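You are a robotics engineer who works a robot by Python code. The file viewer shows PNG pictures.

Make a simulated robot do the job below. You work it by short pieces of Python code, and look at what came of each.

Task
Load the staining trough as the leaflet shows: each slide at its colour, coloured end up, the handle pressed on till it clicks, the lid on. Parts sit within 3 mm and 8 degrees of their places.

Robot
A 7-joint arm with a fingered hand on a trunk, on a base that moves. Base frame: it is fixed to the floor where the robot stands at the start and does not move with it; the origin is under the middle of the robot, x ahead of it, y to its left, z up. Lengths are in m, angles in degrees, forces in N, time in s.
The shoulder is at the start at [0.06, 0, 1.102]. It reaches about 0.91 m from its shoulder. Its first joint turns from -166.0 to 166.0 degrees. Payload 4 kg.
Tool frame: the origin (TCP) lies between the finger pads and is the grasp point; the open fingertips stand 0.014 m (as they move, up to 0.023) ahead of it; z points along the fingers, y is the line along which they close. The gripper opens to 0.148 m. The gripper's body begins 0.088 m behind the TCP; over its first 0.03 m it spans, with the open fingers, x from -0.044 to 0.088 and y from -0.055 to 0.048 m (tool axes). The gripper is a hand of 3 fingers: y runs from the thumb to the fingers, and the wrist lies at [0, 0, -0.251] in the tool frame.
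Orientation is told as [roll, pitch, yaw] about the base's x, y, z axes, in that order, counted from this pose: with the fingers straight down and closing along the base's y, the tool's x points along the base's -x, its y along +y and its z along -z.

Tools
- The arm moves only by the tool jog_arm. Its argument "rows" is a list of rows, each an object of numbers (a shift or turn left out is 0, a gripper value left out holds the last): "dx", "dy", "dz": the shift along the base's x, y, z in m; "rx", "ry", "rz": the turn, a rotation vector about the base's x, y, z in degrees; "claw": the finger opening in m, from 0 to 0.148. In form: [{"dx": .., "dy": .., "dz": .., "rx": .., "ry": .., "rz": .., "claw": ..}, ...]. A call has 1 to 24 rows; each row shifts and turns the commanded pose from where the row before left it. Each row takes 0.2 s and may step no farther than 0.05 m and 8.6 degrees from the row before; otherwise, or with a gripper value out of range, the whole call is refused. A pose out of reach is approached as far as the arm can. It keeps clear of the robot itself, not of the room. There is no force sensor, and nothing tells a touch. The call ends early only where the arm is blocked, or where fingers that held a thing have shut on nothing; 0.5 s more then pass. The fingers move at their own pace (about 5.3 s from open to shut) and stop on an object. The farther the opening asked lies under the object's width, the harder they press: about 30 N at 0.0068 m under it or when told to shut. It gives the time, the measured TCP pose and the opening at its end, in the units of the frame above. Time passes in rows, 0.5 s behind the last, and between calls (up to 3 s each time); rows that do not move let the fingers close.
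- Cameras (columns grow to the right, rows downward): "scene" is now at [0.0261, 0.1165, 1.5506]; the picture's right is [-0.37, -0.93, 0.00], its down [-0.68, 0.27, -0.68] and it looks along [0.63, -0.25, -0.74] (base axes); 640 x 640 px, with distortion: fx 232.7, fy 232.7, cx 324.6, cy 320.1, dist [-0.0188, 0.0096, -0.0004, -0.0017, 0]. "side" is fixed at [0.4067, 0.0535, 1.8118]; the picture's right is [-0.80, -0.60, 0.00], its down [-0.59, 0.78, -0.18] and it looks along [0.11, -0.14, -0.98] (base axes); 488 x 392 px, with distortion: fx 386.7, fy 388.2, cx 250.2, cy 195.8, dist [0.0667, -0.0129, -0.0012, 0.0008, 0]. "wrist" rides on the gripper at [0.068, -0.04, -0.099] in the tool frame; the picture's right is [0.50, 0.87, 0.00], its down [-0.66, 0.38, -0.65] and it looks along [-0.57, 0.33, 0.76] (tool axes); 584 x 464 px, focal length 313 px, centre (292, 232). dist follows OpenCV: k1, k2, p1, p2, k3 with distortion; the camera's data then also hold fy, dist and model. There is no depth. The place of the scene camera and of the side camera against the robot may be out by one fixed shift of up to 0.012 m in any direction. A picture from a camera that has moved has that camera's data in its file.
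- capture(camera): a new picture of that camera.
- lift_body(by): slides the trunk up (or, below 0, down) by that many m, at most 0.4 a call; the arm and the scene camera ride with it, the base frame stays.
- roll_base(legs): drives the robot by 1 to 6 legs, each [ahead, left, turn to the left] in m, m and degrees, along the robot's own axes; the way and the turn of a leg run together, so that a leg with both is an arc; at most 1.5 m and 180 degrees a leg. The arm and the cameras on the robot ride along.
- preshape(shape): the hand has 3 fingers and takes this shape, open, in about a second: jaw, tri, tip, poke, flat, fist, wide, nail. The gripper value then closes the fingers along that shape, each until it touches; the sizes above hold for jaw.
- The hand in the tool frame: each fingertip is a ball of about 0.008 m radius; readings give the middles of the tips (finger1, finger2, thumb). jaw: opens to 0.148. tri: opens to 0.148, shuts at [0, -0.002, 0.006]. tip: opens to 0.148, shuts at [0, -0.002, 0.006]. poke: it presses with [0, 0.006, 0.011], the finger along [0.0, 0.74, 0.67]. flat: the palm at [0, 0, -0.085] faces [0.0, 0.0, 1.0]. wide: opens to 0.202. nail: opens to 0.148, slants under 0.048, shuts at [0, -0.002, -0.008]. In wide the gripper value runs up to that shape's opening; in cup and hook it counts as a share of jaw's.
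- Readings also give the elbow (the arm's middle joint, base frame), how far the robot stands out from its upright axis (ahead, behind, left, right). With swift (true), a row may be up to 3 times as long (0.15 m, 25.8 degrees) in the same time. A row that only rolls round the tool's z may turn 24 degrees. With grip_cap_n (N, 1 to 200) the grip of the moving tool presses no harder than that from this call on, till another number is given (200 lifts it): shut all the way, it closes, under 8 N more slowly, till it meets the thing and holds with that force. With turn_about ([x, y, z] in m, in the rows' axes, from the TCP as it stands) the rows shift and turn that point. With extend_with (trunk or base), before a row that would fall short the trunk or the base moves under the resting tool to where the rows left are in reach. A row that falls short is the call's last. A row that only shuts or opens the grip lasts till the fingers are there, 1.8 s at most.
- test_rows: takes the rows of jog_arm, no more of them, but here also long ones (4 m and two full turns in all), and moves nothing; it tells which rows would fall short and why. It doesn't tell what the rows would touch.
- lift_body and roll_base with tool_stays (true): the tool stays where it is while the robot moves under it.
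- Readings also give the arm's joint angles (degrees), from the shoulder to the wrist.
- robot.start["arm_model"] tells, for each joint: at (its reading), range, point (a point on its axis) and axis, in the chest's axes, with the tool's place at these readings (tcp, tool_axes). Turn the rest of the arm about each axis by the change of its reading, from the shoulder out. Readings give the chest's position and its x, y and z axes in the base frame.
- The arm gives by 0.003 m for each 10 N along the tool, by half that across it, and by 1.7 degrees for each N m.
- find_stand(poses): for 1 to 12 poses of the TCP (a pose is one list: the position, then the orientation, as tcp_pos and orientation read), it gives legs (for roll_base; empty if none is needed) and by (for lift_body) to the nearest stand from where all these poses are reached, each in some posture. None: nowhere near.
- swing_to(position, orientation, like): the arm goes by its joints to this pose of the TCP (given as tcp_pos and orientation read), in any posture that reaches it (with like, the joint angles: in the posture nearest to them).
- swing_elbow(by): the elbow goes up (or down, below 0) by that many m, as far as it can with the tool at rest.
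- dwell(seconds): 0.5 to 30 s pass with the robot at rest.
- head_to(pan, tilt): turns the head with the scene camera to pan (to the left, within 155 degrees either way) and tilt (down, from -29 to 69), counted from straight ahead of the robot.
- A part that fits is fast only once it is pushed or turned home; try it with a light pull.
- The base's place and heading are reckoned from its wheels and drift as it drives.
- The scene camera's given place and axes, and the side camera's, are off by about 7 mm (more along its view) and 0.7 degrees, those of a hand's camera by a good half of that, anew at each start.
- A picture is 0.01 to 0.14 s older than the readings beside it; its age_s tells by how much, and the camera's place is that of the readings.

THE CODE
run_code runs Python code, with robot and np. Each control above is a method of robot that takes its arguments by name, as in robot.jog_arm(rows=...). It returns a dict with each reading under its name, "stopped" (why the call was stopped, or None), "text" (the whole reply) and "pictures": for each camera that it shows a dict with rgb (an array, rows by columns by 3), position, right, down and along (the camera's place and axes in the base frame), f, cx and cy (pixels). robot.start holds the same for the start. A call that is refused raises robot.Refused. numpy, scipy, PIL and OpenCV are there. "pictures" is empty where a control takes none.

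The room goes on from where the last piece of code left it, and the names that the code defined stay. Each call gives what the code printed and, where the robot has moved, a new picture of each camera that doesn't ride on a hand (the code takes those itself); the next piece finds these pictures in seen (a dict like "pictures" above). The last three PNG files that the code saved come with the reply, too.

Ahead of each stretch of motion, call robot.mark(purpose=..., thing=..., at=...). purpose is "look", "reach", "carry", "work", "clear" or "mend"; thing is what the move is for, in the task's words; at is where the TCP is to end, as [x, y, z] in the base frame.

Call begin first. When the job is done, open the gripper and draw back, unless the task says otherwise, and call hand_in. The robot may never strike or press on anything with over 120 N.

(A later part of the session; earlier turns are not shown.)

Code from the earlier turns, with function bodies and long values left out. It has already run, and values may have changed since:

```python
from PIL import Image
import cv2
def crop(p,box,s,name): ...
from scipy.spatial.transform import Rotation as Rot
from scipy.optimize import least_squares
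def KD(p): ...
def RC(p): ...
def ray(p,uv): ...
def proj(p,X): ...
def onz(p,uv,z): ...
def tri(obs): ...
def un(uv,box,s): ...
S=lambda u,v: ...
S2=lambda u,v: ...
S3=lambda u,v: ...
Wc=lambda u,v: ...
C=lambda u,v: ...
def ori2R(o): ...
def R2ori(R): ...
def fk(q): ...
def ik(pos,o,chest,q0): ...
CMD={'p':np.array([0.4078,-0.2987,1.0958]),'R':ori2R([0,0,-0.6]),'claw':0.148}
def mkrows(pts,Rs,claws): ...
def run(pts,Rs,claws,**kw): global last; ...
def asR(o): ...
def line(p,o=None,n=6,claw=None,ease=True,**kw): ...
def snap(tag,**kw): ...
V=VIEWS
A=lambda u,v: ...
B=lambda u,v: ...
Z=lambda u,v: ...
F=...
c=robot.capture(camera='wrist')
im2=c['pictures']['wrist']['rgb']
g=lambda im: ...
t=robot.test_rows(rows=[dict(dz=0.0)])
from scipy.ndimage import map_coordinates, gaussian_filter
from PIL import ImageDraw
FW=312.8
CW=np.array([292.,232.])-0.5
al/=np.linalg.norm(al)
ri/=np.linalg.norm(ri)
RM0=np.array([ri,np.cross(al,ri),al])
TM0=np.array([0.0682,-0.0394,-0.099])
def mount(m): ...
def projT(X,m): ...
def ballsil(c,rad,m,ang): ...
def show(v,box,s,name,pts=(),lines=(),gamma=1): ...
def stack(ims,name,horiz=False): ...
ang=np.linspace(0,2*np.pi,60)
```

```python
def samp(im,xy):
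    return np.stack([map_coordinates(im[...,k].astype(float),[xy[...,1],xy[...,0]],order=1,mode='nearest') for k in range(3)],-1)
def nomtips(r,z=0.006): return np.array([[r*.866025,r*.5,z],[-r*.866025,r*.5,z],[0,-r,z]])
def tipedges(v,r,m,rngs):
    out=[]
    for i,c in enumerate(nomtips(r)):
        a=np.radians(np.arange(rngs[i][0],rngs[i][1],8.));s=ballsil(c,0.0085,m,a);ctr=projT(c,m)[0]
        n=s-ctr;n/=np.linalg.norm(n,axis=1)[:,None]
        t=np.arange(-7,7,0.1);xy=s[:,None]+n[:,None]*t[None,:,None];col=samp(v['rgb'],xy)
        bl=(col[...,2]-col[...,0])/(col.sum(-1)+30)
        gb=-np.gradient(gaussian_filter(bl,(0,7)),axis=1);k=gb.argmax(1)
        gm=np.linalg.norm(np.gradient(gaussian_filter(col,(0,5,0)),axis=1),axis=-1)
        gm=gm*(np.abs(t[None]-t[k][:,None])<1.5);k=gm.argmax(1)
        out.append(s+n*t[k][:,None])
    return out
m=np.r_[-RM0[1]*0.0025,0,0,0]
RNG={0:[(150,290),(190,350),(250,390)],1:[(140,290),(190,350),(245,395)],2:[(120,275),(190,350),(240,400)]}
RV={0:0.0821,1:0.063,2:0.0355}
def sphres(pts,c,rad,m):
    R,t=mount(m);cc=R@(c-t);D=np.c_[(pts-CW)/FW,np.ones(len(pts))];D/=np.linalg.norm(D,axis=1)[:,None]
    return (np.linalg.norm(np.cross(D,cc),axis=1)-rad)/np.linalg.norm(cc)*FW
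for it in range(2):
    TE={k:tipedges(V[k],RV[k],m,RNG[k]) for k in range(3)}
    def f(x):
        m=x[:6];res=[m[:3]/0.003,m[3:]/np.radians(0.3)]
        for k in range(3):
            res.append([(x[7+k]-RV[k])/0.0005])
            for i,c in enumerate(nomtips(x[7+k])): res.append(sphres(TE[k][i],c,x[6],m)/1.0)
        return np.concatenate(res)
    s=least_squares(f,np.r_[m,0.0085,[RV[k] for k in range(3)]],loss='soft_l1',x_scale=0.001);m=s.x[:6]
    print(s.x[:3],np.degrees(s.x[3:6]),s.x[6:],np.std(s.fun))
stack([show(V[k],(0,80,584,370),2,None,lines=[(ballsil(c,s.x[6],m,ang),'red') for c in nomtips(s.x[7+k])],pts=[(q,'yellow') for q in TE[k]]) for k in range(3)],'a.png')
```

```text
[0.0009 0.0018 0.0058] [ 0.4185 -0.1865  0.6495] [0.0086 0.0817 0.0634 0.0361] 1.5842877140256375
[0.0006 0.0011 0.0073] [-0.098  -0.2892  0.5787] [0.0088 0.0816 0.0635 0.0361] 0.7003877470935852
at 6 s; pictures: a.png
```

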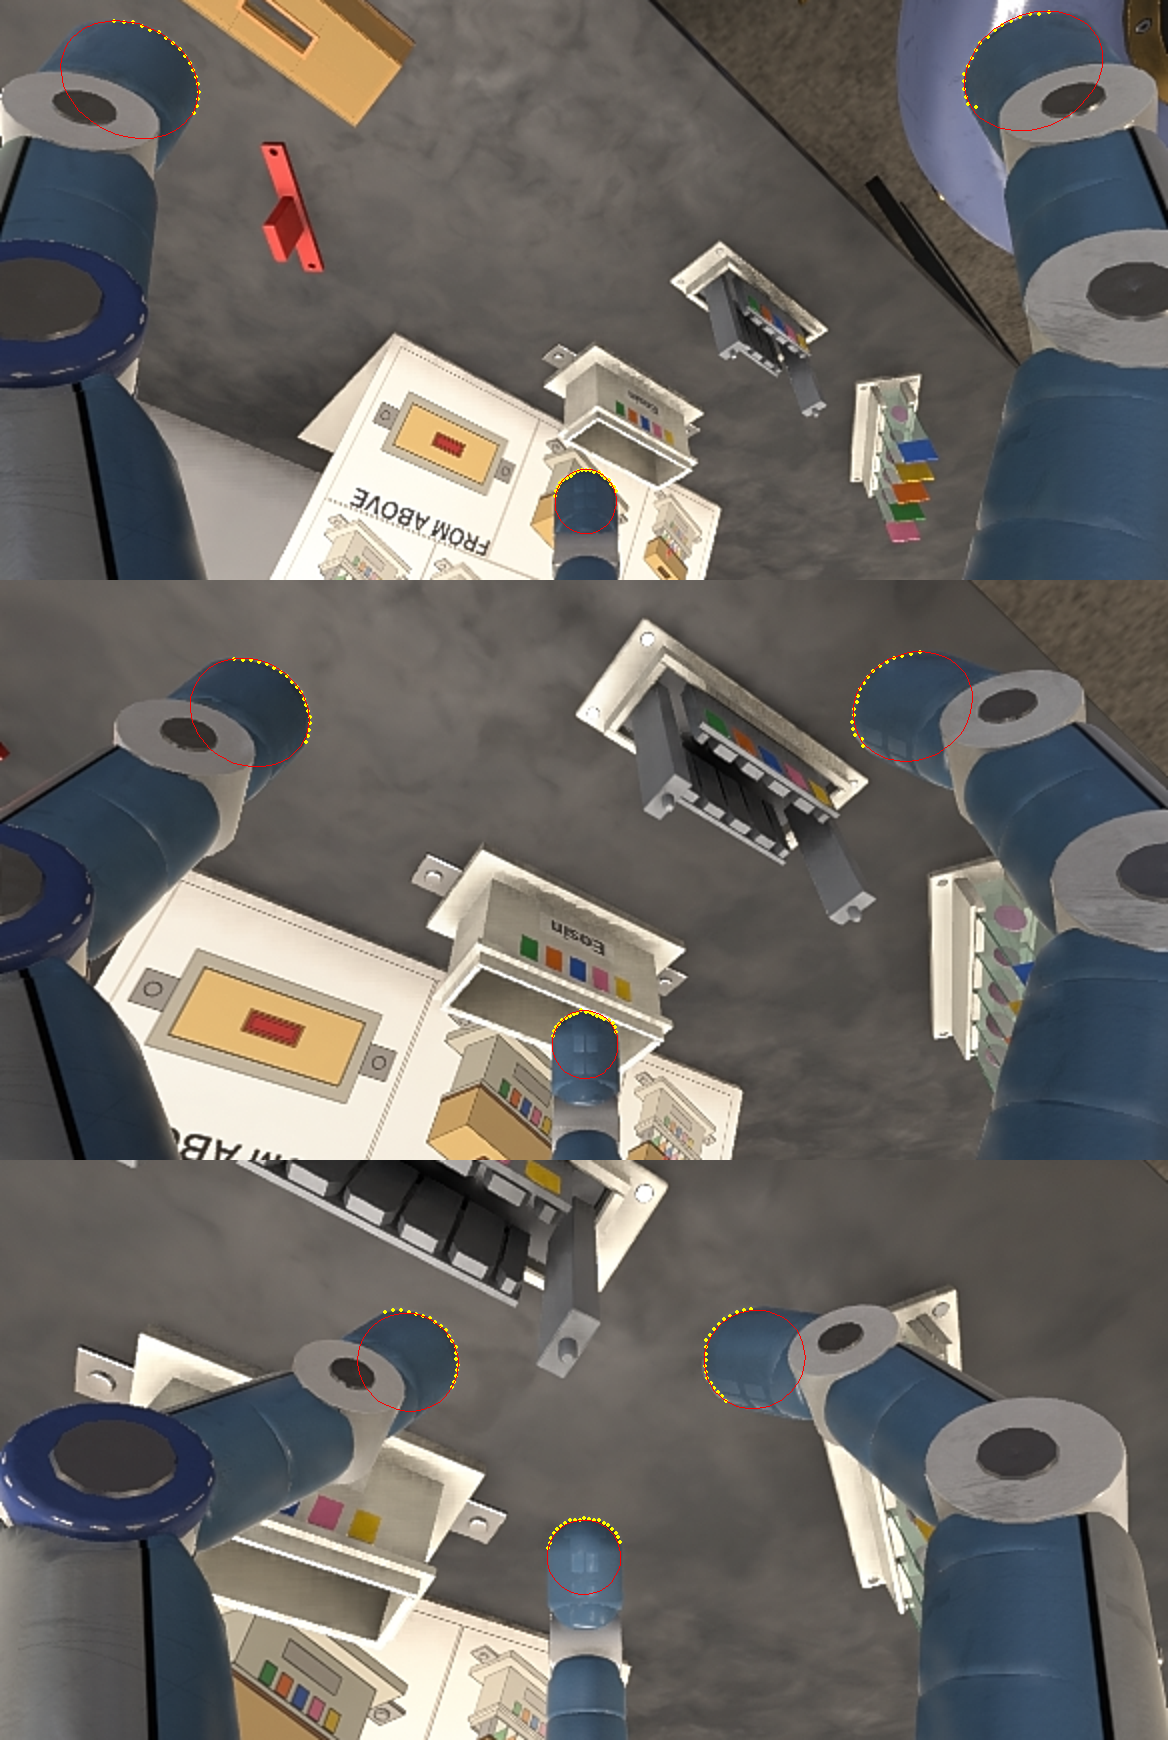

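```python
PR={}   # name -> [value, prior mean, prior sigma]
def par(n,v,s): PR[n]=[v,v,s]
def vals(): return {k:v[0] for k,v in PR.items()}
D2R=np.pi/180
for i,(v,sg) in enumerate(zip(m,[.003]*3+[.3*D2R]*3)): par(f'm{i}',0,sg);PR[f'm{i}'][0]=v
par('tiprad',0.0088,0.002)
for k in range(3): par(f'rv{k}',RV[k],0.0005)
def getm(p): return np.array([p[f'm{i}'] for i in range(6)])
def addview(k,sp=0.0005,sr=0.08):
    v=V[k];Ra=RC(v).T@RM0;Rb=ori2R(v['ori']);R=Rot.from_matrix([Ra,Rb]).mean().as_matrix()
    v['R0']=R;v['p0']=0.5*(v['tcp']+v['position']-R@TM0)
    for i in range(6): par(f'v{k}_{i}',0,sp if i<3 else sr*D2R)
def rv2R(w): return cv2.Rodrigues(np.array(w,float))[0]
def toolpose(p,k):
    d=np.array([p[f'v{k}_{i}'] for i in range(6)]);return rv2R(d[3:])@V[k]['R0'],V[k]['p0']+d[:3]
def campose(p,k):
    R,t=toolpose(p,k);m=getm(p);Rm=RM0@rv2R(m[3:]).T;return Rm@R.T,t+R@(TM0+m[:3])
for k in range(3): addview(k)
par('zt',0.792,0.01)
for n,v,sg in [('T_x',.715,.01),('T_y',-.08,.01),('T_a',-11.5*D2R,.05),('bx',.035,.003),('by',.070,.003),('bz',.008,.003),('tx',.022,.003),('ty',.057,.003),('th',.073,.005),('tw',.003,.002),('lw',.003,.002),('lz',.066,.005),('lt',.002,.001),('pitch',.0155,.002),('pw',.005,.002),('pz0',.043,.005),('pz1',.055,.005),('tabx',.012,.003),('taby',.09,.005),('tabz',.002,.001),
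 ('S_x',.57,.01),('S_y',-.05,.01),('S_a',-11.5*D2R,.05),('sx',.027,.003),('sy',.071,.003),('sz',.003,.001),
 ('R_x',.57,.01),('R_y',-.05,.01),('R_a',-11.5*D2R,.05),('R_z',.003,.001),('px',.01,.002),('py0',.045,.003),('py1',.053,.003),('ph',.083,.005),('wx0',.015,.003),('wx1',.017,.003),('wy',.04,.003),('wh',.044,.005),('pin',.005,.003),('rz0',.03,.005),('rz1',.04,.005),('rpw',.005,.002),('kx0',.01,.003),('kx1',.014,.003),('kw',.005,.002),('kh',.044,.005),('fh',.003,.002)]: par(n,v,sg)
def Rz(a): return np.array([[np.cos(a),-np.sin(a),0],[np.sin(a),np.cos(a),0],[0,0,1]])
POSE={}
POSE['T']=lambda p,k:(Rz(p['T_a']),np.array([p['T_x'],p['T_y'],p['zt']]))
POSE['S']=lambda p,k:(Rz(p['S_a']),np.array([p['S_x'],p['S_y'],p['zt']]))
POSE['R']=lambda p,k:(Rz(p['R_a']),np.array([p['R_x'],p['R_y'],p['zt']+p['R_z']]))
_cc={}
def ev(e,p):
    if e not in _cc:_cc[e]=compile('('+e+')','e','eval')
    return np.array(eval(_cc[e],{},p),float)
PTS=[]
def vidx(v): return [i for i,w in enumerate(V) if w is v][0]
def pt(obj,e,*obs):
    for v,uv in obs: PTS.append((vidx(v),obj,e,uv))
A2=lambda u,v:(V[2],un((u,v),(30,0),8));B2=lambda u,v:(V[2],un((u,v),(180,40),8));C2=lambda u,v:(V[2],un((u,v),(20,150),5))
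pt('S','-sx,-sy,sz',*F['rFR']);pt('S','-sx,sy,sz',*F['rFL'],B2(1238,420));pt('S','sx,-sy,sz',*F['rBR'])
pt('R','-px,-py1,ph',*F['pR_FO'],A2(155,210));pt('R','px,-py1,ph',*F['pR_BO'],A2(122,588));pt('R','px,-py0,ph',*F['pR_BI'],A2(303,676));pt('R','-px,-py0,ph',A2(344,317),A(463,650))
pt('R','0,-(py0+py1)/2,ph+pin',*F['pinR'],A2(150,488));pt('R','0,(py0+py1)/2,ph+pin',*F['pinL'],B2(828,1110))
pt('R','-px,py0,ph',*F['pL_FI'],B2(856,913));pt('R','-px,py1,ph',*F['pL_FO'],B2(962,969));pt('R','px,py0,ph',*F['pL_BI'],B2(705,1140));pt('R','px,py1,ph',*F['pL_BO'],B2(810,1195))
pt('R','-wx1,-wy,wh',*F['wF_R'],A2(826,90));pt('R','-wx0,-wy,wh',A2(815,133));pt('R','-wx1,wy,wh',*F['wF_L']);pt('R','wx1,wy,wh',*F['wB_L'],B2(622,912));pt('R','wx0,wy,wh',B2(636,886));pt('R','wx1,-wy,wh',A2(703,653));pt('R','wx0,-wy,wh',A2(712,620))
for e,uv in [('kx0,-1.5*pitch-kw,kh',A2(929,645)),('kx0,-1.5*pitch+kw,kh',A2(1078,727)),('kx1,-1.5*pitch+kw,kh',A2(1055,785)),('kx1,-1.5*pitch-kw,kh',A2(910,705)),('-kx1,-1.5*pitch-kw,kh',A2(1029,275)),('-kx1,-1.5*pitch+kw,kh',A2(1189,372)),('-kx0,-1.5*pitch+kw,kh',A2(1165,437)),('-kx0,-1.5*pitch-kw,kh',A2(1008,347)),
 ('kx0,1.5*pitch-kw,kh',B2(393,683)),('kx0,1.5*pitch+kw,kh',B2(513,748)),('kx1,1.5*pitch+kw,kh',B2(486,797)),('kx1,1.5*pitch-kw,kh',B2(367,732)),('-kx1,1.5*pitch-kw,kh',B2(537,376)),('-kx1,1.5*pitch+kw,kh',B2(664,453)),('-kx0,1.5*pitch+kw,kh',B2(636,505)),('-kx0,1.5*pitch-kw,kh',B2(508,431)),
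 ('-wx1,-2*pitch-rpw,rz0',A2(992,93)),('-wx1,-2*pitch+rpw,rz0',A2(1160,200)),('-wx1,2*pitch-rpw,rz0',B2(675,312)),('-wx1,2*pitch+rpw,rz0',B2(803,391))]: pt('R',e,uv)
pt('T','-bx,-by,bz',*F['tFR'],C2(248,82));pt('T','-bx,by,bz',*F['tFL'],C2(1112,436));pt('T','bx,-by,bz',*F['tBR']);pt('T','-bx,-by,0',B(335,90),C2(275,60));pt('T','-bx,by,0',C2(1115,408),B(1137,490))
pt('T','-tx,-ty,th',*F['rimFR']);pt('T','-tx,ty,th',*F['rimFL']);pt('T','tx,-ty,th',*F['rimBR']);pt('T','tx,ty,th',Z(552,1080),C2(852,872))
pt('T','-tx+tw,-ty+tw,th',*F['inFR']);pt('T','tx-tw,-ty+tw,th',*F['inBR']);pt('T','-tx+tw,ty-tw,th',*F['inFL'],C2(927,750));pt('T','tx-tw,ty-tw,th',C2(843,850),Z(550,1063))
pt('T','-tx-lw,-ty-lw,lz',*F['ledgeFR']);pt('T','-tx-lw,ty+lw,lz',*F['ledgeFL'],C2(991,688))
pt('T','-tx,-ty,bz',B(371,236),Z(304,570),C2(335,193));pt('T','-tx,ty,bz',B(1014,537),Z(651,770),C2(1009,459))
pt('T','-tx,-2*pitch,(pz0+pz1)/2',*F['tgreen']);pt('T','-tx,0,(pz0+pz1)/2',*F['tblue']);pt('T','-tx,2*pitch,(pz0+pz1)/2',*F['tyel'],C2(812,566))
pt('T','-tx,pitch-pw,pz0',C2(698,486),B(772,582));pt('T','-tx,pitch+pw,pz1',C2(736,576),B(834,692))
pt('T','-tabx,-taby,tabz',B(108,138),Z(157,497),C2(96,119));pt('T','tabx,-taby,tabz',B(44,246),Z(86,556),C2(86,229));pt('T','-tabx,taby,tabz',B(1150,628),Z(722,838),C2(1166,537));pt('T','tabx,taby,tabz',C2(1118,611))
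EDG={}   # (view,obj) -> list of (eA,eB,pixels)
EXTRA=[]
def resid(p,views=None,detail=False,tips=True):
    res=[];cp={};op={};ec={};tags=[]
    def X(k,obj,e):
        if (k,obj) not in op:
            if k not in cp: cp[k]=campose(p,k)
            R,t=POSE[obj](p,k);Rc,tc=cp[k];op[k,obj]=(Rc@R,Rc@(t-tc))
        if e not in ec: ec[e]=ev(e,p)
        R,t=op[k,obj];return R@ec[e]+t
    for k,obj,e,uv in PTS:
        if views is not None and k not in views: continue
        x=X(k,obj,e);res.append((x[:2]/x[2]*FW+CW-uv)/0.4);tags.append((k,obj,e))
    for (k,obj),L in EDG.items():
        if views is not None and k not in views: continue
        for ea,eb,px in L:
            a=X(k,obj,ea);b=X(k,obj,eb);n=np.array([a[1]*b[2]-a[2]*b[1],a[2]*b[0]-a[0]*b[2],a[0]*b[1]-a[1]*b[0]]);n/=np.hypot(n[0],n[1])
            res.append(((px-CW)@n[:2]+FW*n[2])/0.3);tags.append((k,obj,ea+' | '+eb))
    if detail: return list(zip(tags,res))
    if tips:
        m=getm(p)
        for k in TE:
            for i,c in enumerate(nomtips(p[f'rv{k}'])): res.append(sphres(TE[k][i],c,p['tiprad'],m)/2.0)
    for fn in EXTRA: res.append(np.atleast_1d(fn(p)))
    return np.concatenate(res)
def solve(free=None,views=None,quiet=False):
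    free=list(PR) if free is None else free;p=vals()
    mu=np.array([PR[n][1] for n in free]);sg=np.array([PR[n][2] for n in free]);tips='m0' in free
    def f(x):
        p.update(zip(free,x));r=resid(p,views,tips=tips);r=np.sign(r)*np.sqrt(2*2.25*(np.sqrt(1+r*r/2.25)-1));return np.r_[r,(x-mu)/sg]
    x=np.array([PR[n][0] for n in free],float)
    for it in range(12):
        r=f(x);J=np.empty((len(r),len(x)))
        for i in range(len(x)):
            y=x.copy();y[i]+=1e-6;J[:,i]=(f(y)-r)/1e-6
        H=J.T@J;dx=-np.linalg.solve(H,J.T@r);a=1
        while a>0.01 and (f(x+a*dx)**2).sum()>(r**2).sum(): a/=2
        x=x+a*dx
        if dx@H@dx*a*a<0.02: break
    r=f(x)
    for n,v in zip(free,x): PR[n][0]=v
    SD.update(zip(free,np.sqrt(np.diag(np.linalg.inv(H)))))
    if not quiet: print('iters',it+1,'rms',np.sqrt(np.mean(r**2)).round(3),'n',len(r))
SD={}
def isang(n): return n.endswith('_a') or n in('m3','m4','m5') or n[-2:] in('_3','_4','_5')
def rep(names=None):
    print('; '.join(f"{n}={PR[n][0]/D2R:.2f}°±{SD.get(n,0)/D2R:.2f}" if isang(n) else f"{n}={PR[n][0]*1000:.1f}±{SD.get(n,0)*1000:.1f}" for n in (names or PR)))
import time;t0=time.time();solve();print(time.time()-t0);rep()
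for t,r_ in resid(vals(),detail=True):
    if np.abs(r_).max()>2: print(t,r_*0.4)
```

```text
iters 7 rms 0.567 n 508
0.653834342956543
m0=0.2±0.4; m1=0.4±0.3; m2=7.0±0.6; m3=-0.37°±0.07; m4=-0.08°±0.10; m5=0.43°±0.08; tiprad=8.7±0.2; rv0=81.7±0.4; rv1=63.5±0.3; rv2=36.0±0.2; v0_0=0.0±0.4; v0_1=-0.0±0.5; v0_2=0.0±0.4; v0_3=0.03°±0.07; v0_4=-0.03°±0.06; v0_5=-0.02°±0.06; v1_0=-0.0±0.3; v1_1=-0.2±0.4; v1_2=-0.0±0.4; v1_3=-0.01°±0.06; v1_4=0.02°±0.06; v1_5=-0.03°±0.06; v2_0=0.0±0.4; v2_1=0.2±0.4; v2_2=-0.0±0.4; v2_3=0.01°±0.07; v2_4=0.01°±0.06; v2_5=0.05°±0.06; zt=798.1±1.0; T_x=717.1±0.9; T_y=-80.5±0.5; T_a=-12.28°±0.12; bx=35.0±0.2; by=70.0±0.2; bz=7.2±0.3; tx=20.8±0.2; ty=56.3±0.2; th=69.1±0.4; tw=3.5±0.2; lw=4.3±0.2; lz=61.2±0.5; lt=2.0±1.0; pitch=15.0±0.1; pw=5.1±0.2; pz0=38.9±0.5; pz1=53.3±0.5; tabx=11.8±0.2; taby=91.7±0.3; tabz=2.1±0.4; S_x=570.0±0.7; S_y=-48.6±0.5; S_a=-12.15°±0.16; sx=25.7±0.2; sy=70.2±0.2; sz=2.7±0.7; R_x=570.1±0.6; R_y=-48.6±0.4; R_a=-12.28°±0.11; R_z=2.7±0.9; px=8.9±0.1; py0=44.2±0.1; py1=51.9±0.2; ph=81.8±1.0; wx0=14.6±0.1; wx1=17.0±0.1; wy=39.2±0.1; wh=43.1±1.0; pin=6.2±0.2; rz0=26.4±1.1; rz1=40.0±5.0; rpw=5.2±0.1; kx0=9.6±0.1; kx1=13.7±0.1; kw=4.7±0.1; kh=42.8±1.0; fh=3.0±2.0
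(0, 'T', 'tx,-ty,th') [ 0.9191 -0.422 ]
(2, 'T', '-tx+tw,ty-tw,th') [-2.6329 -1.5759]
(2, 'T', 'tx-tw,ty-tw,th') [-0.6232  1.0576]
(0, 'T', '-tx,ty,bz') [0.2175 1.2696]
at 6 s; pictures: none, as the robot has not moved
```

```python
m=getm(vals())
def rayT(uv,m):
    R,t=mount(m);d=R.T@np.r_[(np.array(uv)-CW)/FW,1];return t,d/np.linalg.norm(d)
for nm,uv in [('D0',(84,267)),('D1',(188,313)),('D2',(352,373)),('P2',(113,455))]:
    t,d=rayT(np.array(uv)/2-.5,m);X=t+d*((0.0095 if nm[0]=='D' else 0.0115)-t[0])/d[0];print('thumb',nm,-X[1].round(4),X[2].round(4))
e1=np.array([.866,.5,0]);n1=np.array([.5,-.866,0])
for nm,uv in [('D0',(1073,259)),('D1',(1007,285)),('D2',(841,336)),('P0',(1143,449)),('P2',(1017,451))]:
    t,d=rayT(np.array(uv)/2-.5,m);X=t+d*((0.0095 if nm[0]=='D' else 0.0105)-t@n1)/(d@n1);print('f1',nm,(X@e1).round(4),X[2].round(4))
```

```text
thumb D0 0.0766 -0.0171
thumb D1 0.0644 -0.0176
thumb D2 0.0434 -0.0158
thumb P2 0.0593 -0.0453
f1 D0 0.0763 -0.017
f1 D1 0.069 -0.0164
f1 D2 0.0491 -0.0116
f1 P0 0.0654 -0.0483
f1 P2 0.0572 -0.0436
at 6 s; pictures: none, as the robot has not moved
```

```python
BOX={};LINES={}
def rect(x0,x1,y0,y1,z):
    c=[f'{x0},{y0},{z}',f'{x1},{y0},{z}',f'{x1},{y1},{z}',f'{x0},{y1},{z}'];return [(c[i],c[(i+1)%4]) for i in range(4)]
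def rectx(x,y0,y1,z0,z1):
    c=[f'{x},{y0},{z0}',f'{x},{y1},{z0}',f'{x},{y1},{z1}',f'{x},{y0},{z1}'];return [(c[i],c[(i+1)%4]) for i in range(4)]
def verts(x0,x1,y0,y1,z0,z1): return [(f'{x},{y},{z0}',f'{x},{y},{z1}') for x in(x0,x1) for y in(y0,y1)]
BOX['T']=['-bx,bx,-by,by,0,bz','-tx,-tx+tw,-ty,ty,0,th','tx-tw,tx,-ty,ty,0,th','-tx,tx,-ty,-ty+tw,0,th','-tx,tx,ty-tw,ty,0,th','-tx-lw,-tx,-ty-lw,ty+lw,lz-lt,lz','tx,tx+lw,-ty-lw,ty+lw,lz-lt,lz','-tx-lw,tx+lw,-ty-lw,-ty,lz-lt,lz','-tx-lw,tx+lw,ty,ty+lw,lz-lt,lz']
LINES['T']=rect('-bx','bx','-by','by','bz')+rect('-tx','tx','-ty','ty','th')+rect('-tx+tw','tx-tw','-ty+tw','ty-tw','th')+rect('-tx-lw','tx+lw','-ty-lw','ty+lw','lz')+rect('-tabx','tabx','-taby','taby','tabz')+verts('-tx','tx','-ty','ty','bz','lz')
for k in range(-2,3): LINES['T']+=rectx('-tx',f'{k}*pitch-pw',f'{k}*pitch+pw','pz0','pz1')
BOX['S']=['-sx,sx,-sy,sy,0,sz','-.022,-.018,-.057,.057,0,.012','.018,.022,-.057,.057,0,.012','-.022,.022,.053,.057,0,.012','-.022,.022,-.057,-.053,0,.012']
LINES['S']=rect('-sx','sx','-sy','sy','sz')
BOX['R']=['-px,px,py0,py1,0,ph','-px,px,-py1,-py0,0,ph','-wx1,-wx0,-wy,wy,0,wh','wx0,wx1,-wy,wy,0,wh','-wx1,wx1,-py1,py1,0,fh','-.0025,.0025,.0455,.0505,ph,ph+pin','-.0025,.0025,-.0505,-.0455,ph,ph+pin']
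LINES['R']=rect('-px','px','py0','py1','ph')+rect('-px','px','-py1','-py0','ph')+rect('-wx1','-wx0','-wy','wy','wh')+rect('wx0','wx1','-wy','wy','wh')+verts('-px','px','py0','py1','fh','ph')+verts('-px','px','-py1','-py0','fh','ph')
for k in (-1.5,-.5,.5,1.5):
    LINES['R']+=rect('kx0','kx1',f'{k}*pitch-kw',f'{k}*pitch+kw','kh')+rect('-kx1','-kx0',f'{k}*pitch-kw',f'{k}*pitch+kw','kh')
    BOX['R']+=[f'kx0,kx1,{k}*pitch-kw,{k}*pitch+kw,0,kh',f'-kx1,-kx0,{k}*pitch-kw,{k}*pitch+kw,0,kh']
for k in range(-2,3):
    L=rectx('-wx1',f'{k}*pitch-rpw',f'{k}*pitch+rpw','rz0','rz1');LINES['R']+=[L[0],L[1],L[3]]
def fingercaps(v):
    caps=[]
    for i,c in enumerate(v['tips']):
        e=nomtips(1,0)[i];r=c@e;c=e*r+[0,0,c[2]]
        a=np.radians(np.interp(r,[0.008,0.036,0.063,0.082],[33,19,2,-13] if i==2 else [48,37,14,-13]))
        d=c+0.0225*(e*np.sin(a)-np.array([0,0,np.cos(a)]))
        pip=e*np.interp(r,[0.008,0.036,0.082],[0.045,0.058,0.066])+[0,0,np.interp(r,[0.008,0.036,0.082],[-0.038,-0.044,-0.048])]
        caps+=[(c,d,0.0105),(d,d,0.0135),(d,pip,0.0115),(pip,pip,0.0165),(pip,e*0.035+[0,0,-0.095],0.014)]
    return caps
def visible(p,k,Xw,objs,fingers=True):
    Rc,tc=campose(p,k);ok=np.ones(len(Xw),bool)
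    for ob in objs:
        R,t=POSE[ob](p,k);o=R.T@(tc-t);D=(Xw-t)@R-o;D[np.abs(D)<1e-9]=1e-9
        for b in BOX.get(ob,[]):
            b=ev(b,p).reshape(3,2);lo=b[:,0]+1e-4;hi=b[:,1]-1e-4
            t1=(lo-o)/D;t2=(hi-o)/D;tn=np.minimum(t1,t2).max(1);tf=np.maximum(t1,t2).min(1)
            ok&=~((tn<tf)&(tn<1)&(tf>0))
    if fingers:
        R,t=toolpose(p,k);o=R.T@(tc-t);D=(Xw-t)@R-o;L=np.linalg.norm(D,axis=1);D/=L[:,None]
        for a,b,rad in fingercaps(V[k]):
            for s in np.linspace(0,1,8):
                c=a+(b-a)*s-o;al=D@c;ok&=~((c@c-al**2<rad**2)&(al<L+0.003))
    return ok
def projW(p,k,X):
    Rc,tc=campose(p,k);x=(np.atleast_2d(X)-tc)@Rc.T;return x[:,:2]/np.maximum(x[:,2:],1e-3)*FW+CW
def rayW(k,uv):
    Rc,tc=campose(vals(),k);d=Rc.T@np.r_[(np.array(uv)-CW)/FW,1];return tc,d/np.linalg.norm(d)
def onzW(k,uv,z):
    o,d=rayW(k,uv);return o+d*(z-o[2])/d[2]
OBJS={0:'TSR',1:'TSR',2:'TSR'}
def edgepts(p,k,ob,step=4,nmax=14):
    R,t=POSE[ob](p,k);out=[];allX=[]
    for ea,eb in LINES[ob]:
        a=R@ev(ea,p)+t;b=R@ev(eb,p)+t;u=projW(p,k,[a,b]);L=np.linalg.norm(u[1]-u[0])
        if L<4.5: continue
        n=int(np.clip(L/step,1,nmax));s=np.linspace(2.2/L,1-2.2/L,n) if n>1 else np.array([.5])
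        X=a+np.outer(s,b-a);out.append([ea,eb,X,(u[1]-u[0])/L]);allX.append(X)
    ok=visible(p,k,np.concatenate(allX),OBJS[k]);i=0;res=[]
    for ea,eb,X,d in out:
        o=ok[i:i+len(X)];i+=len(X);u=projW(p,k,X);o=o&(u[:,0]>3)&(u[:,0]<580)&(u[:,1]>3)&(u[:,1]<460)
        if o.any(): res.append((ea,eb,u[o],d))
    return res
def findedges(k,ob,win=1.5,thr=8):
    p=vals();im=V[k]['rgb'];L=[]
    for ea,eb,u,d in edgepts(p,k,ob):
        n=np.array([-d[1],d[0]]);t=np.arange(-win-2,win+2.01,0.1)
        xy=u[:,None,None]+n*t[None,:,None,None]+d*np.linspace(-1.5,1.5,5)[None,None,:,None]
        col=samp(im,xy).mean(2);dc=np.gradient(gaussian_filter(col,(0,4,0),mode='nearest'),axis=1)*10
        gm=np.sqrt((dc@[.3,.59,.11])**2+0.1*(dc**2).mean(-1));px=[]
        for j in range(len(u)):
            g_=gm[j];pk=[i for i in range(1,len(t)-1) if g_[i]>=g_[i-1] and g_[i]>g_[i+1] and abs(t[i])<=win and g_[i]>thr]
            if pk:
                i=max(pk,key=lambda i:g_[i]*np.exp(-(t[i]/win)**2));lo=i;hi=i
                while lo>0 and g_[lo-1]<g_[lo] and g_[lo-1]>.5*g_[i]: lo-=1
                while hi<len(t)-1 and g_[hi+1]<g_[hi] and g_[hi+1]>.5*g_[i]: hi+=1
                w=g_[lo:hi+1]-.5*g_[i];px.append(u[j]+n*(w@t[lo:hi+1])/w.sum())
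        if px: L.append((ea,eb,np.array(px)))
    EDG[k,ob]=L;return sum(len(l[2]) for l in L)
def overlay(k,box=(0,0,584,464),s=2,name='a.png',objs=None,found=False,gamma=1):
    p=vals();pts=[]
    for ob in objs or OBJS[k]:
        for ea,eb,u,d in edgepts(p,k,ob,step=2.5,nmax=100): pts.append((u,'red' if ob in'TS' else 'cyan'))
        if found:
            for ea,eb,u in EDG.get((k,ob),[]): pts.append((u,'lime'))
    return show(V[k],box,s,name,pts=pts,gamma=gamma)
for it in range(2):
    print([findedges(k,o) for k in range(3) for o in 'TSR']);solve()
rep()
overlay(2,(0,0,360,340),4,'a.png')
```

```text
[158, 27, 103, 190, 37, 191, 107, 22, 285]
iters 4 rms 0.785 n 1628
[158, 28, 102, 191, 39, 190, 108, 24, 287]
iters 3 rms 0.797 n 1635
m0=0.2±0.4; m1=0.6±0.3; m2=7.1±0.6; m3=-0.30°±0.05; m4=-0.13°±0.06; m5=0.43°±0.08; tiprad=8.7±0.2; rv0=81.7±0.4; rv1=63.4±0.3; rv2=36.0±0.2; v0_0=-0.2±0.4; v0_1=0.1±0.4; v0_2=0.2±0.4; v0_3=0.02°±0.06; v0_4=-0.08°±0.06; v0_5=-0.03°±0.05; v1_0=0.3±0.3; v1_1=-0.0±0.3; v1_2=-0.1±0.3; v1_3=0.01°±0.05; v1_4=0.03°±0.05; v1_5=-0.03°±0.05; v2_0=0.1±0.4; v2_1=0.2±0.4; v2_2=0.0±0.4; v2_3=0.02°±0.05; v2_4=0.04°±0.05; v2_5=0.08°±0.05; zt=798.1±0.9; T_x=717.4±0.7; T_y=-80.5±0.5; T_a=-12.22°±0.09; bx=35.2±0.1; by=70.2±0.1; bz=7.0±0.3; tx=21.0±0.1; ty=56.4±0.1; th=69.0±0.3; tw=3.5±0.1; lw=4.1±0.1; lz=61.6±0.3; lt=2.0±1.0; pitch=15.0±0.0; pw=5.0±0.1; pz0=39.2±0.3; pz1=53.8±0.3; tabx=12.0±0.1; taby=91.9±0.2; tabz=2.0±0.3; S_x=570.5±0.6; S_y=-48.7±0.4; S_a=-12.26°±0.10; sx=26.2±0.1; sy=70.2±0.1; sz=2.5±0.4; R_x=570.4±0.5; R_y=-48.6±0.4; R_a=-12.23°±0.09; R_z=2.7±0.9; px=8.8±0.0; py0=44.3±0.1; py1=51.9±0.1; ph=81.8±1.0; wx0=14.7±0.0; wx1=17.0±0.0; wy=39.2±0.1; wh=43.0±1.0; pin=6.2±0.2; rz0=25.7±1.0; rz1=40.0±5.0; rpw=5.2±0.0; kx0=9.6±0.0; kx1=13.8±0.0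; kw=4.6±0.0; kh=43.0±1.0; fh=3.0±2.0
at 6 s; pictures: a.png
```

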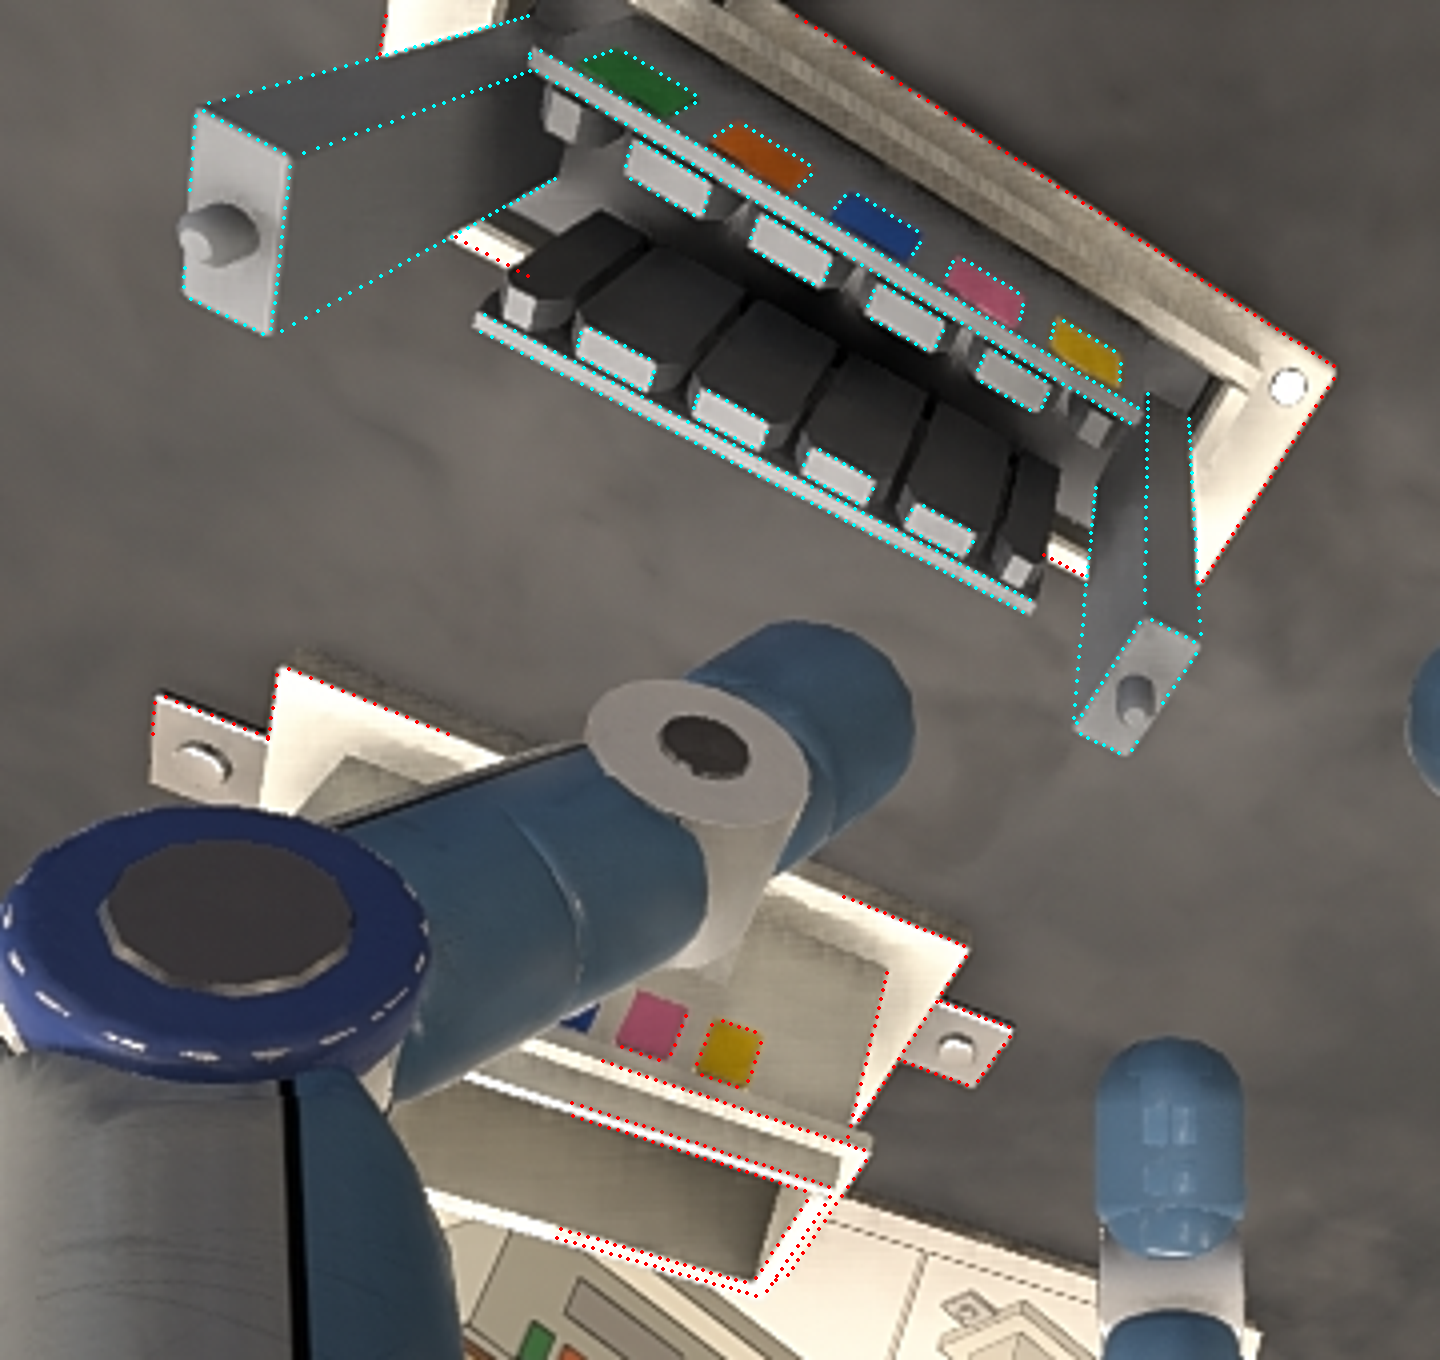

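```python
def sync(k=None):
    k=len(V)-1 if k is None else k
    R,t=toolpose(vals(),k);print('sync',(t-CMD['p'])*1000,Rot.from_matrix(R@CMD['R'].T).as_rotvec(degrees=True));CMD['p']=t;CMD['R']=R
def vp(k): return [f'v{k}_{i}' for i in range(6)]
def look(tag,objs,fit=None,win=2.5):
    v=snap(tag);k=len(V)-1;addview(k);OBJS[k]=objs
    for w in (win,1.5):
        n=[findedges(k,o,w) for o in (objs if fit is None else fit)]
        if sum(n): solve(vp(k),[k],quiet=w!=1.5)
    rep(vp(k));R,t=toolpose(vals(),k);print('tool',t,R2ori(R),n);return k
sync()
p=vals();Rr,tr=POSE['R'](p,2);yawR=p['R_a']/D2R
G=tr+Rr@np.array([0,(p['py0']+p['py1'])/2+0.0032,p['ph']-0.001]);print(G)
robot.mark(purpose='reach',thing='slide rack',at=G.tolist())
line(G,[0,0,yawR],n=5,claw=0.028)
k=look('at post','TSR')
```

```text
sync [ 2.9018  4.2518 -0.6774] [0.1119 0.2715 0.2701]
[0.5813 0.0015 0.8816]
t 7.4 stopped None | cmd [0.5813 0.0015 0.8816] [  0.     0.   -12.23] | read [0.5796, -0.0001, 0.8824] [0.0, -0.2, -12.2] open 0.027
  tips [[0.0191, 0.0107, 0.0059], [-0.0185, 0.0115, 0.0054], [-0.0005, -0.0227, 0.0067]] q [-4.5, 22.7, 9.1, 128.6, -7.4, 29.0, -58.9] chest [0.176, -0.0709, 1.1022]
view 3 at post [ 0.5052 -0.024   0.9825] [-0.3028  0.953  -0.0021] [ 0.6252  0.197  -0.7552] noise 2.06
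iters 5 rms 1.18 n 419
v3_0=0.4±0.0; v3_1=1.1±0.0; v3_2=-0.9±0.0; v3_3=-0.20°±0.02; v3_4=0.07°±0.02; v3_5=-0.24°±0.01
tool [0.5804 0.0009 0.8822] [ -0.2346  -0.1513 -12.5212] [93, 25, 295]
at 7 s; pictures: scene, side, w.png
```

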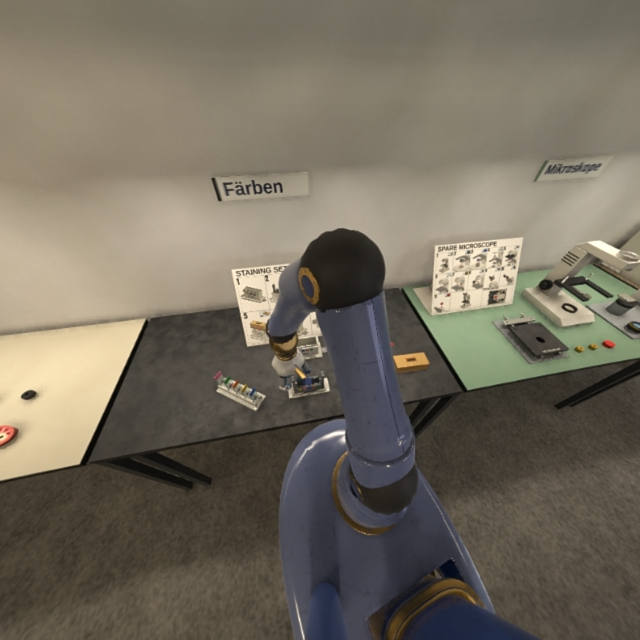

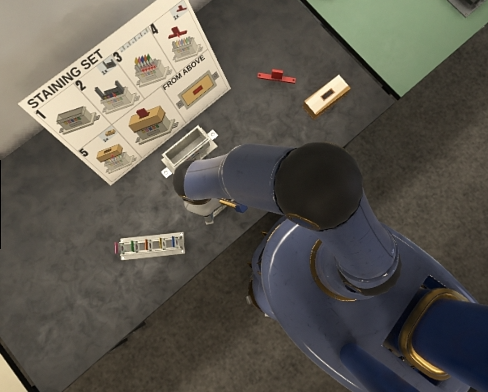

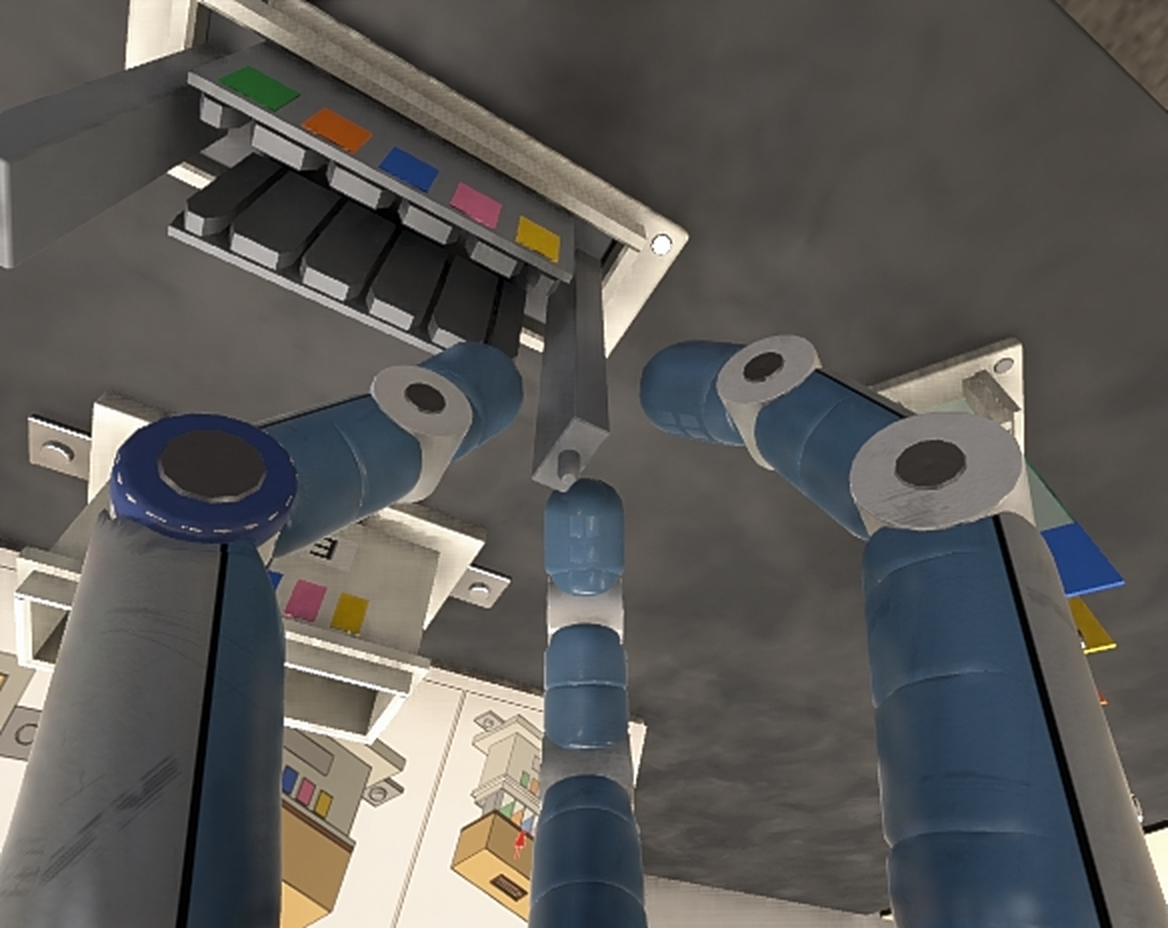

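```python
RNG[3]=[(120,275),(190,240),(245,400)];par('rv3',0.022,0.0005);TE[3]=tipedges(V[3],0.022,getm(vals()),RNG[3])
solve();[findedges(3,o) for o in 'TSR'];solve();rep([n for n in PR if n[0]!='v']);rep(vp(3))
sync()
p=vals();Rr,tr=POSE['R'](p,3);yawR=p['R_a']/D2R
G=tr+Rr@np.array([0,(p['py0']+p['py1'])/2+0.0032,p['ph']-0.001]);print(G)
line(G,[0,0,yawR],n=6,claw=0.0,grip_cap_n=25)
k=look('post gripped','TSR',fit='TS')
```

```text
iters 5 rms 0.833 n 2102
iters 3 rms 0.84 n 2102
m0=0.0±0.3; m1=0.7±0.2; m2=7.6±0.6; m3=-0.32°±0.04; m4=-0.19°±0.05; m5=0.43°±0.07; tiprad=8.7±0.1; rv0=81.4±0.4; rv1=63.3±0.3; rv2=35.9±0.2; zt=798.2±0.8; T_x=717.9±0.6; T_y=-80.2±0.4; T_a=-12.23°±0.09; bx=35.1±0.1; by=70.2±0.1; bz=7.1±0.3; tx=21.0±0.1; ty=56.4±0.1; th=69.0±0.3; tw=3.5±0.1; lw=4.0±0.1; lz=61.5±0.3; lt=2.0±1.0; pitch=15.0±0.0; pw=5.0±0.0; pz0=39.2±0.3; pz1=53.7±0.3; tabx=12.0±0.1; taby=91.9±0.2; tabz=2.1±0.3; S_x=571.2±0.5; S_y=-48.3±0.3; S_a=-12.33°±0.09; sx=26.3±0.1; sy=70.3±0.1; sz=2.0±0.3; R_x=570.6±0.5; R_y=-48.7±0.3; R_a=-12.24°±0.08; R_z=2.7±0.9; px=8.8±0.0; py0=44.1±0.1; py1=51.7±0.1; ph=81.8±1.0; wx0=14.7±0.0; wx1=16.9±0.0; wy=39.1±0.1; wh=43.3±1.0; pin=6.2±0.2; rz0=26.3±1.0; rz1=40.0±5.0; rpw=5.2±0.0; kx0=9.5±0.0; kx1=13.8±0.0; kw=4.6±0.0; kh=43.3±1.0; fh=3.0±2.0; rv3=22.8±0.2
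v3_0=0.3±0.3; v3_1=0.7±0.3; v3_2=-0.4±0.3; v3_3=-0.10°±0.05; v3_4=0.06°±0.04; v3_5=-0.12°±0.04
sync [-0.9106 -0.854   1.0848] [-0.1621 -0.1013 -0.1727]
[0.5815 0.0013 0.8817]
t 9.7 stopped None | cmd [0.5815 0.0013 0.8817] [  0.     0.   -12.24] | read [0.5805, 0.0002, 0.8818] [-0.1, -0.2, -12.2] open 0.0099
  tips [[0.0055, 0.0062, 0.0041], [-0.0067, 0.0055, 0.0039], [0.0004, -0.011, 0.0051]] q [-4.5, 23.2, 8.9, 128.6, -7.6, 28.6, -58.8] chest [0.1759, -0.0707, 1.1023]
view 4 post gripped [ 0.5055 -0.0247  0.9795] [-0.3047  0.9524 -0.0029] [ 0.625   0.1976 -0.7552] noise 3.22
iters 3 rms 1.114 n 147
v4_0=0.3±0.1; v4_1=0.1±0.1; v4_2=-1.2±0.1; v4_3=0.05°±0.03; v4_4=0.02°±0.04; v4_5=-0.10°±0.02
tool [ 0.581  -0.0002  0.8801] [ -0.0565  -0.1572 -12.3283] [116, 25]
at 10 s; pictures: scene, side, w.png
```

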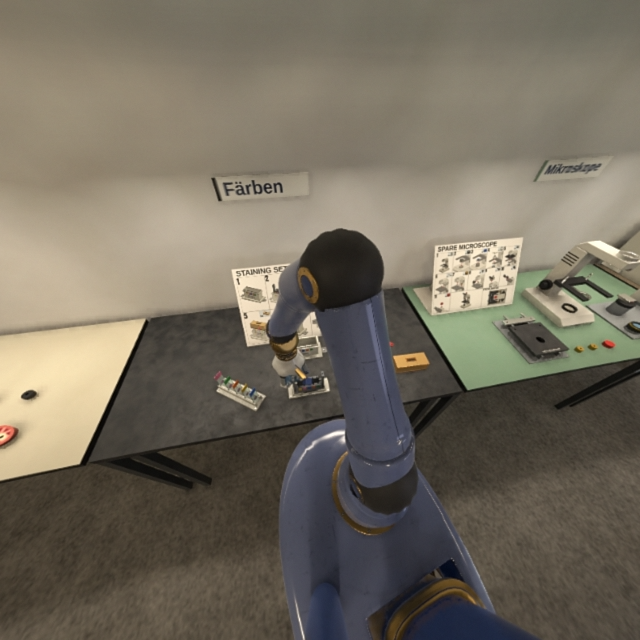

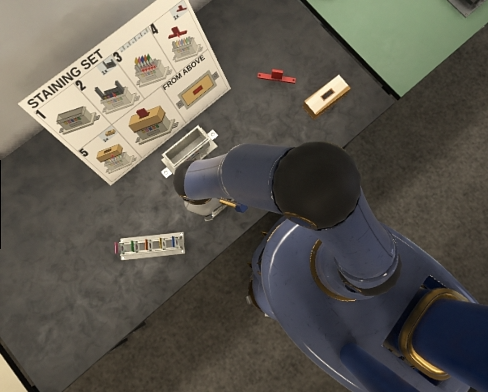

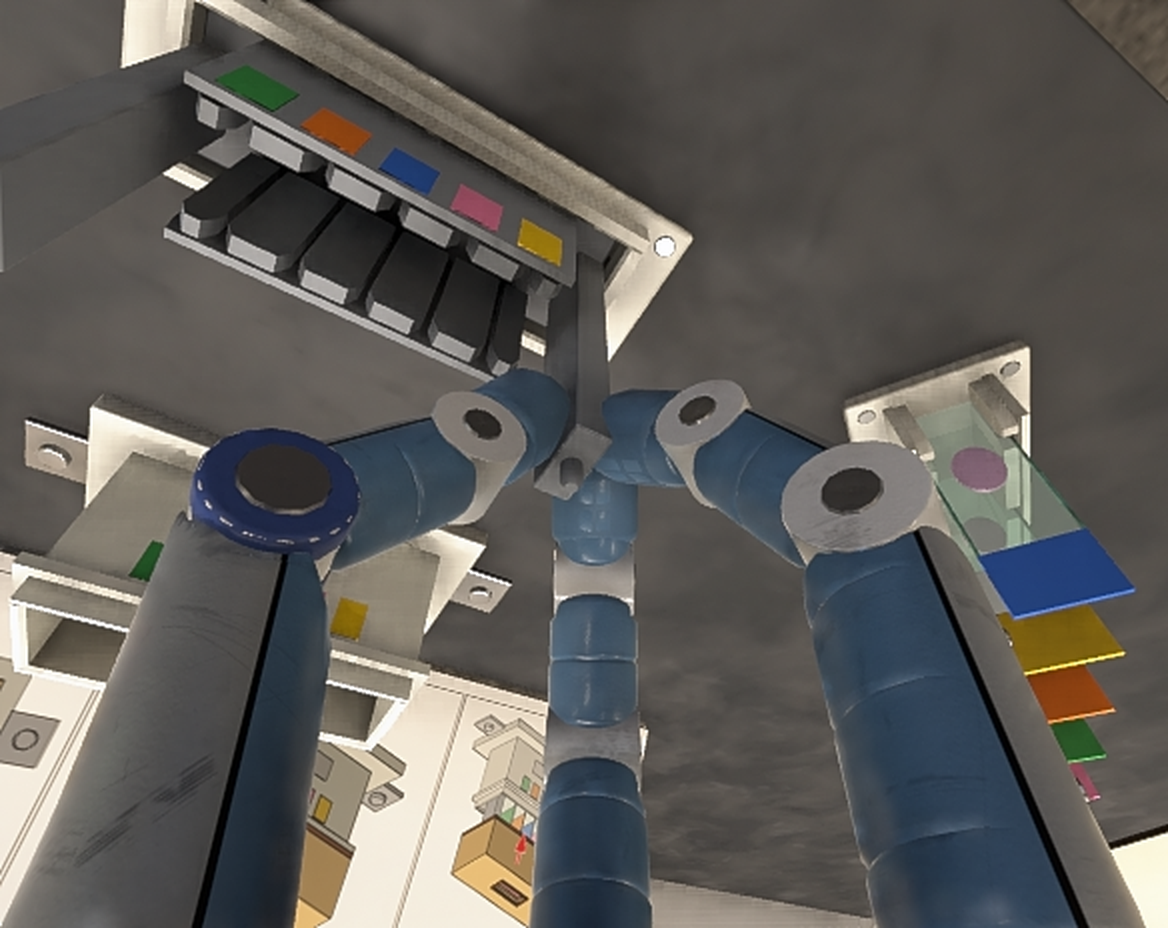

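```python
def heldpose(ob,k,Rw,tw,sp=0.003,sr=3):
    """free 6-dof pose of object ob in view k, stored in the tool frame"""
    R,t=toolpose(vals(),k);HELD[ob,k]=(R.T@Rw,R.T@(tw-t))
    for i in range(6): par(f'h{ob}{k}_{i}',0,sp if i<3 else sr*D2R)
def hp(ob,k): return [f'h{ob}{k}_{i}' for i in range(6)]
def inhand(p,ob,k):
    d=np.array([p[n] for n in hp(ob,k)]);R0_,t0_=HELD[ob,k];dR=rv2R(d[3:]);return dR@R0_,dR@t0_+d[:3]
HELD={};STAT={'R':POSE['R']}
def mkpose(ob):
    def f(p,k):
        if (ob,k) in HELD:
            R,t=toolpose(p,k);Rh,th=inhand(p,ob,k);return R@Rh,R@th+t
        return STAT[ob](p,k)
    return f
POSE['R']=mkpose('R')
def fitheld(ob,k,wins=(3,2,1.5),thr=8):
    for w in wins:
        n=findedges(k,ob,w,thr);solve(hp(ob,k),[k],quiet=w!=wins[-1])
    rep(hp(ob,k));R,t=POSE[ob](vals(),k);print(ob,'world',t,Rot.from_matrix(R).as_euler('xyz',degrees=True),n)
def carry(ob,k,kprev):
    p=vals();R,t=toolpose(p,k);Rh,th=inhand(p,ob,kprev);heldpose(ob,k,R@Rh,R@th+t)
heldpose('R',4,*STAT['R'](vals(),4));fitheld('R',4)
robot.mark(purpose='carry',thing='slide rack',at=[0.729,-0.030,0.887])
line(CMD['p']+[0,0,0.035],None,n=5)
snap('rack lifted');k=5;addview(k);OBJS[k]='TSR';carry('R',5,4)
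for w in (2.5,1.5): [findedges(k,o,w) for o in 'TS'];solve(vp(k),[k])
print(toolpose(vals(),k)[1])
overlay(5,(0,0,400,300),3,'a.png')
```

```text
iters 2 rms 0.816 n 424
hR4_0=-0.4±0.1; hR4_1=-0.3±0.0; hR4_2=0.2±0.1; hR4_3=0.08°±0.05; hR4_4=-0.02°±0.05; hR4_5=0.26°±0.03
R world [ 0.5707 -0.0491  0.8007] [ -0.079   -0.0232 -12.4928] 277
t 11.1 stopped None | cmd [0.5815 0.0013 0.9167] [  0.     0.   -12.24] | read [0.5795, -0.0011, 0.9151] [0.0, -0.2, -12.2] open 0.01
  tips [[0.0042, 0.0059, 0.0033], [-0.0067, 0.0055, 0.0039], [0.0001, -0.0122, 0.0047]] q [-3.0, 17.9, 10.4, 127.8, -5.7, 34.5, -60.7] chest [0.176, -0.0708, 1.1022]
view 5 rack lifted [ 0.505  -0.0253  1.0137] [-0.3038  0.9527 -0.0025] [ 0.625   0.1974 -0.7553] noise 1.39
iters 3 rms 1.087 n 99
iters 2 rms 0.942 n 97
[ 0.5804 -0.0009  0.9152]
at 11 s; pictures: scene, side, w.png, a.png
```

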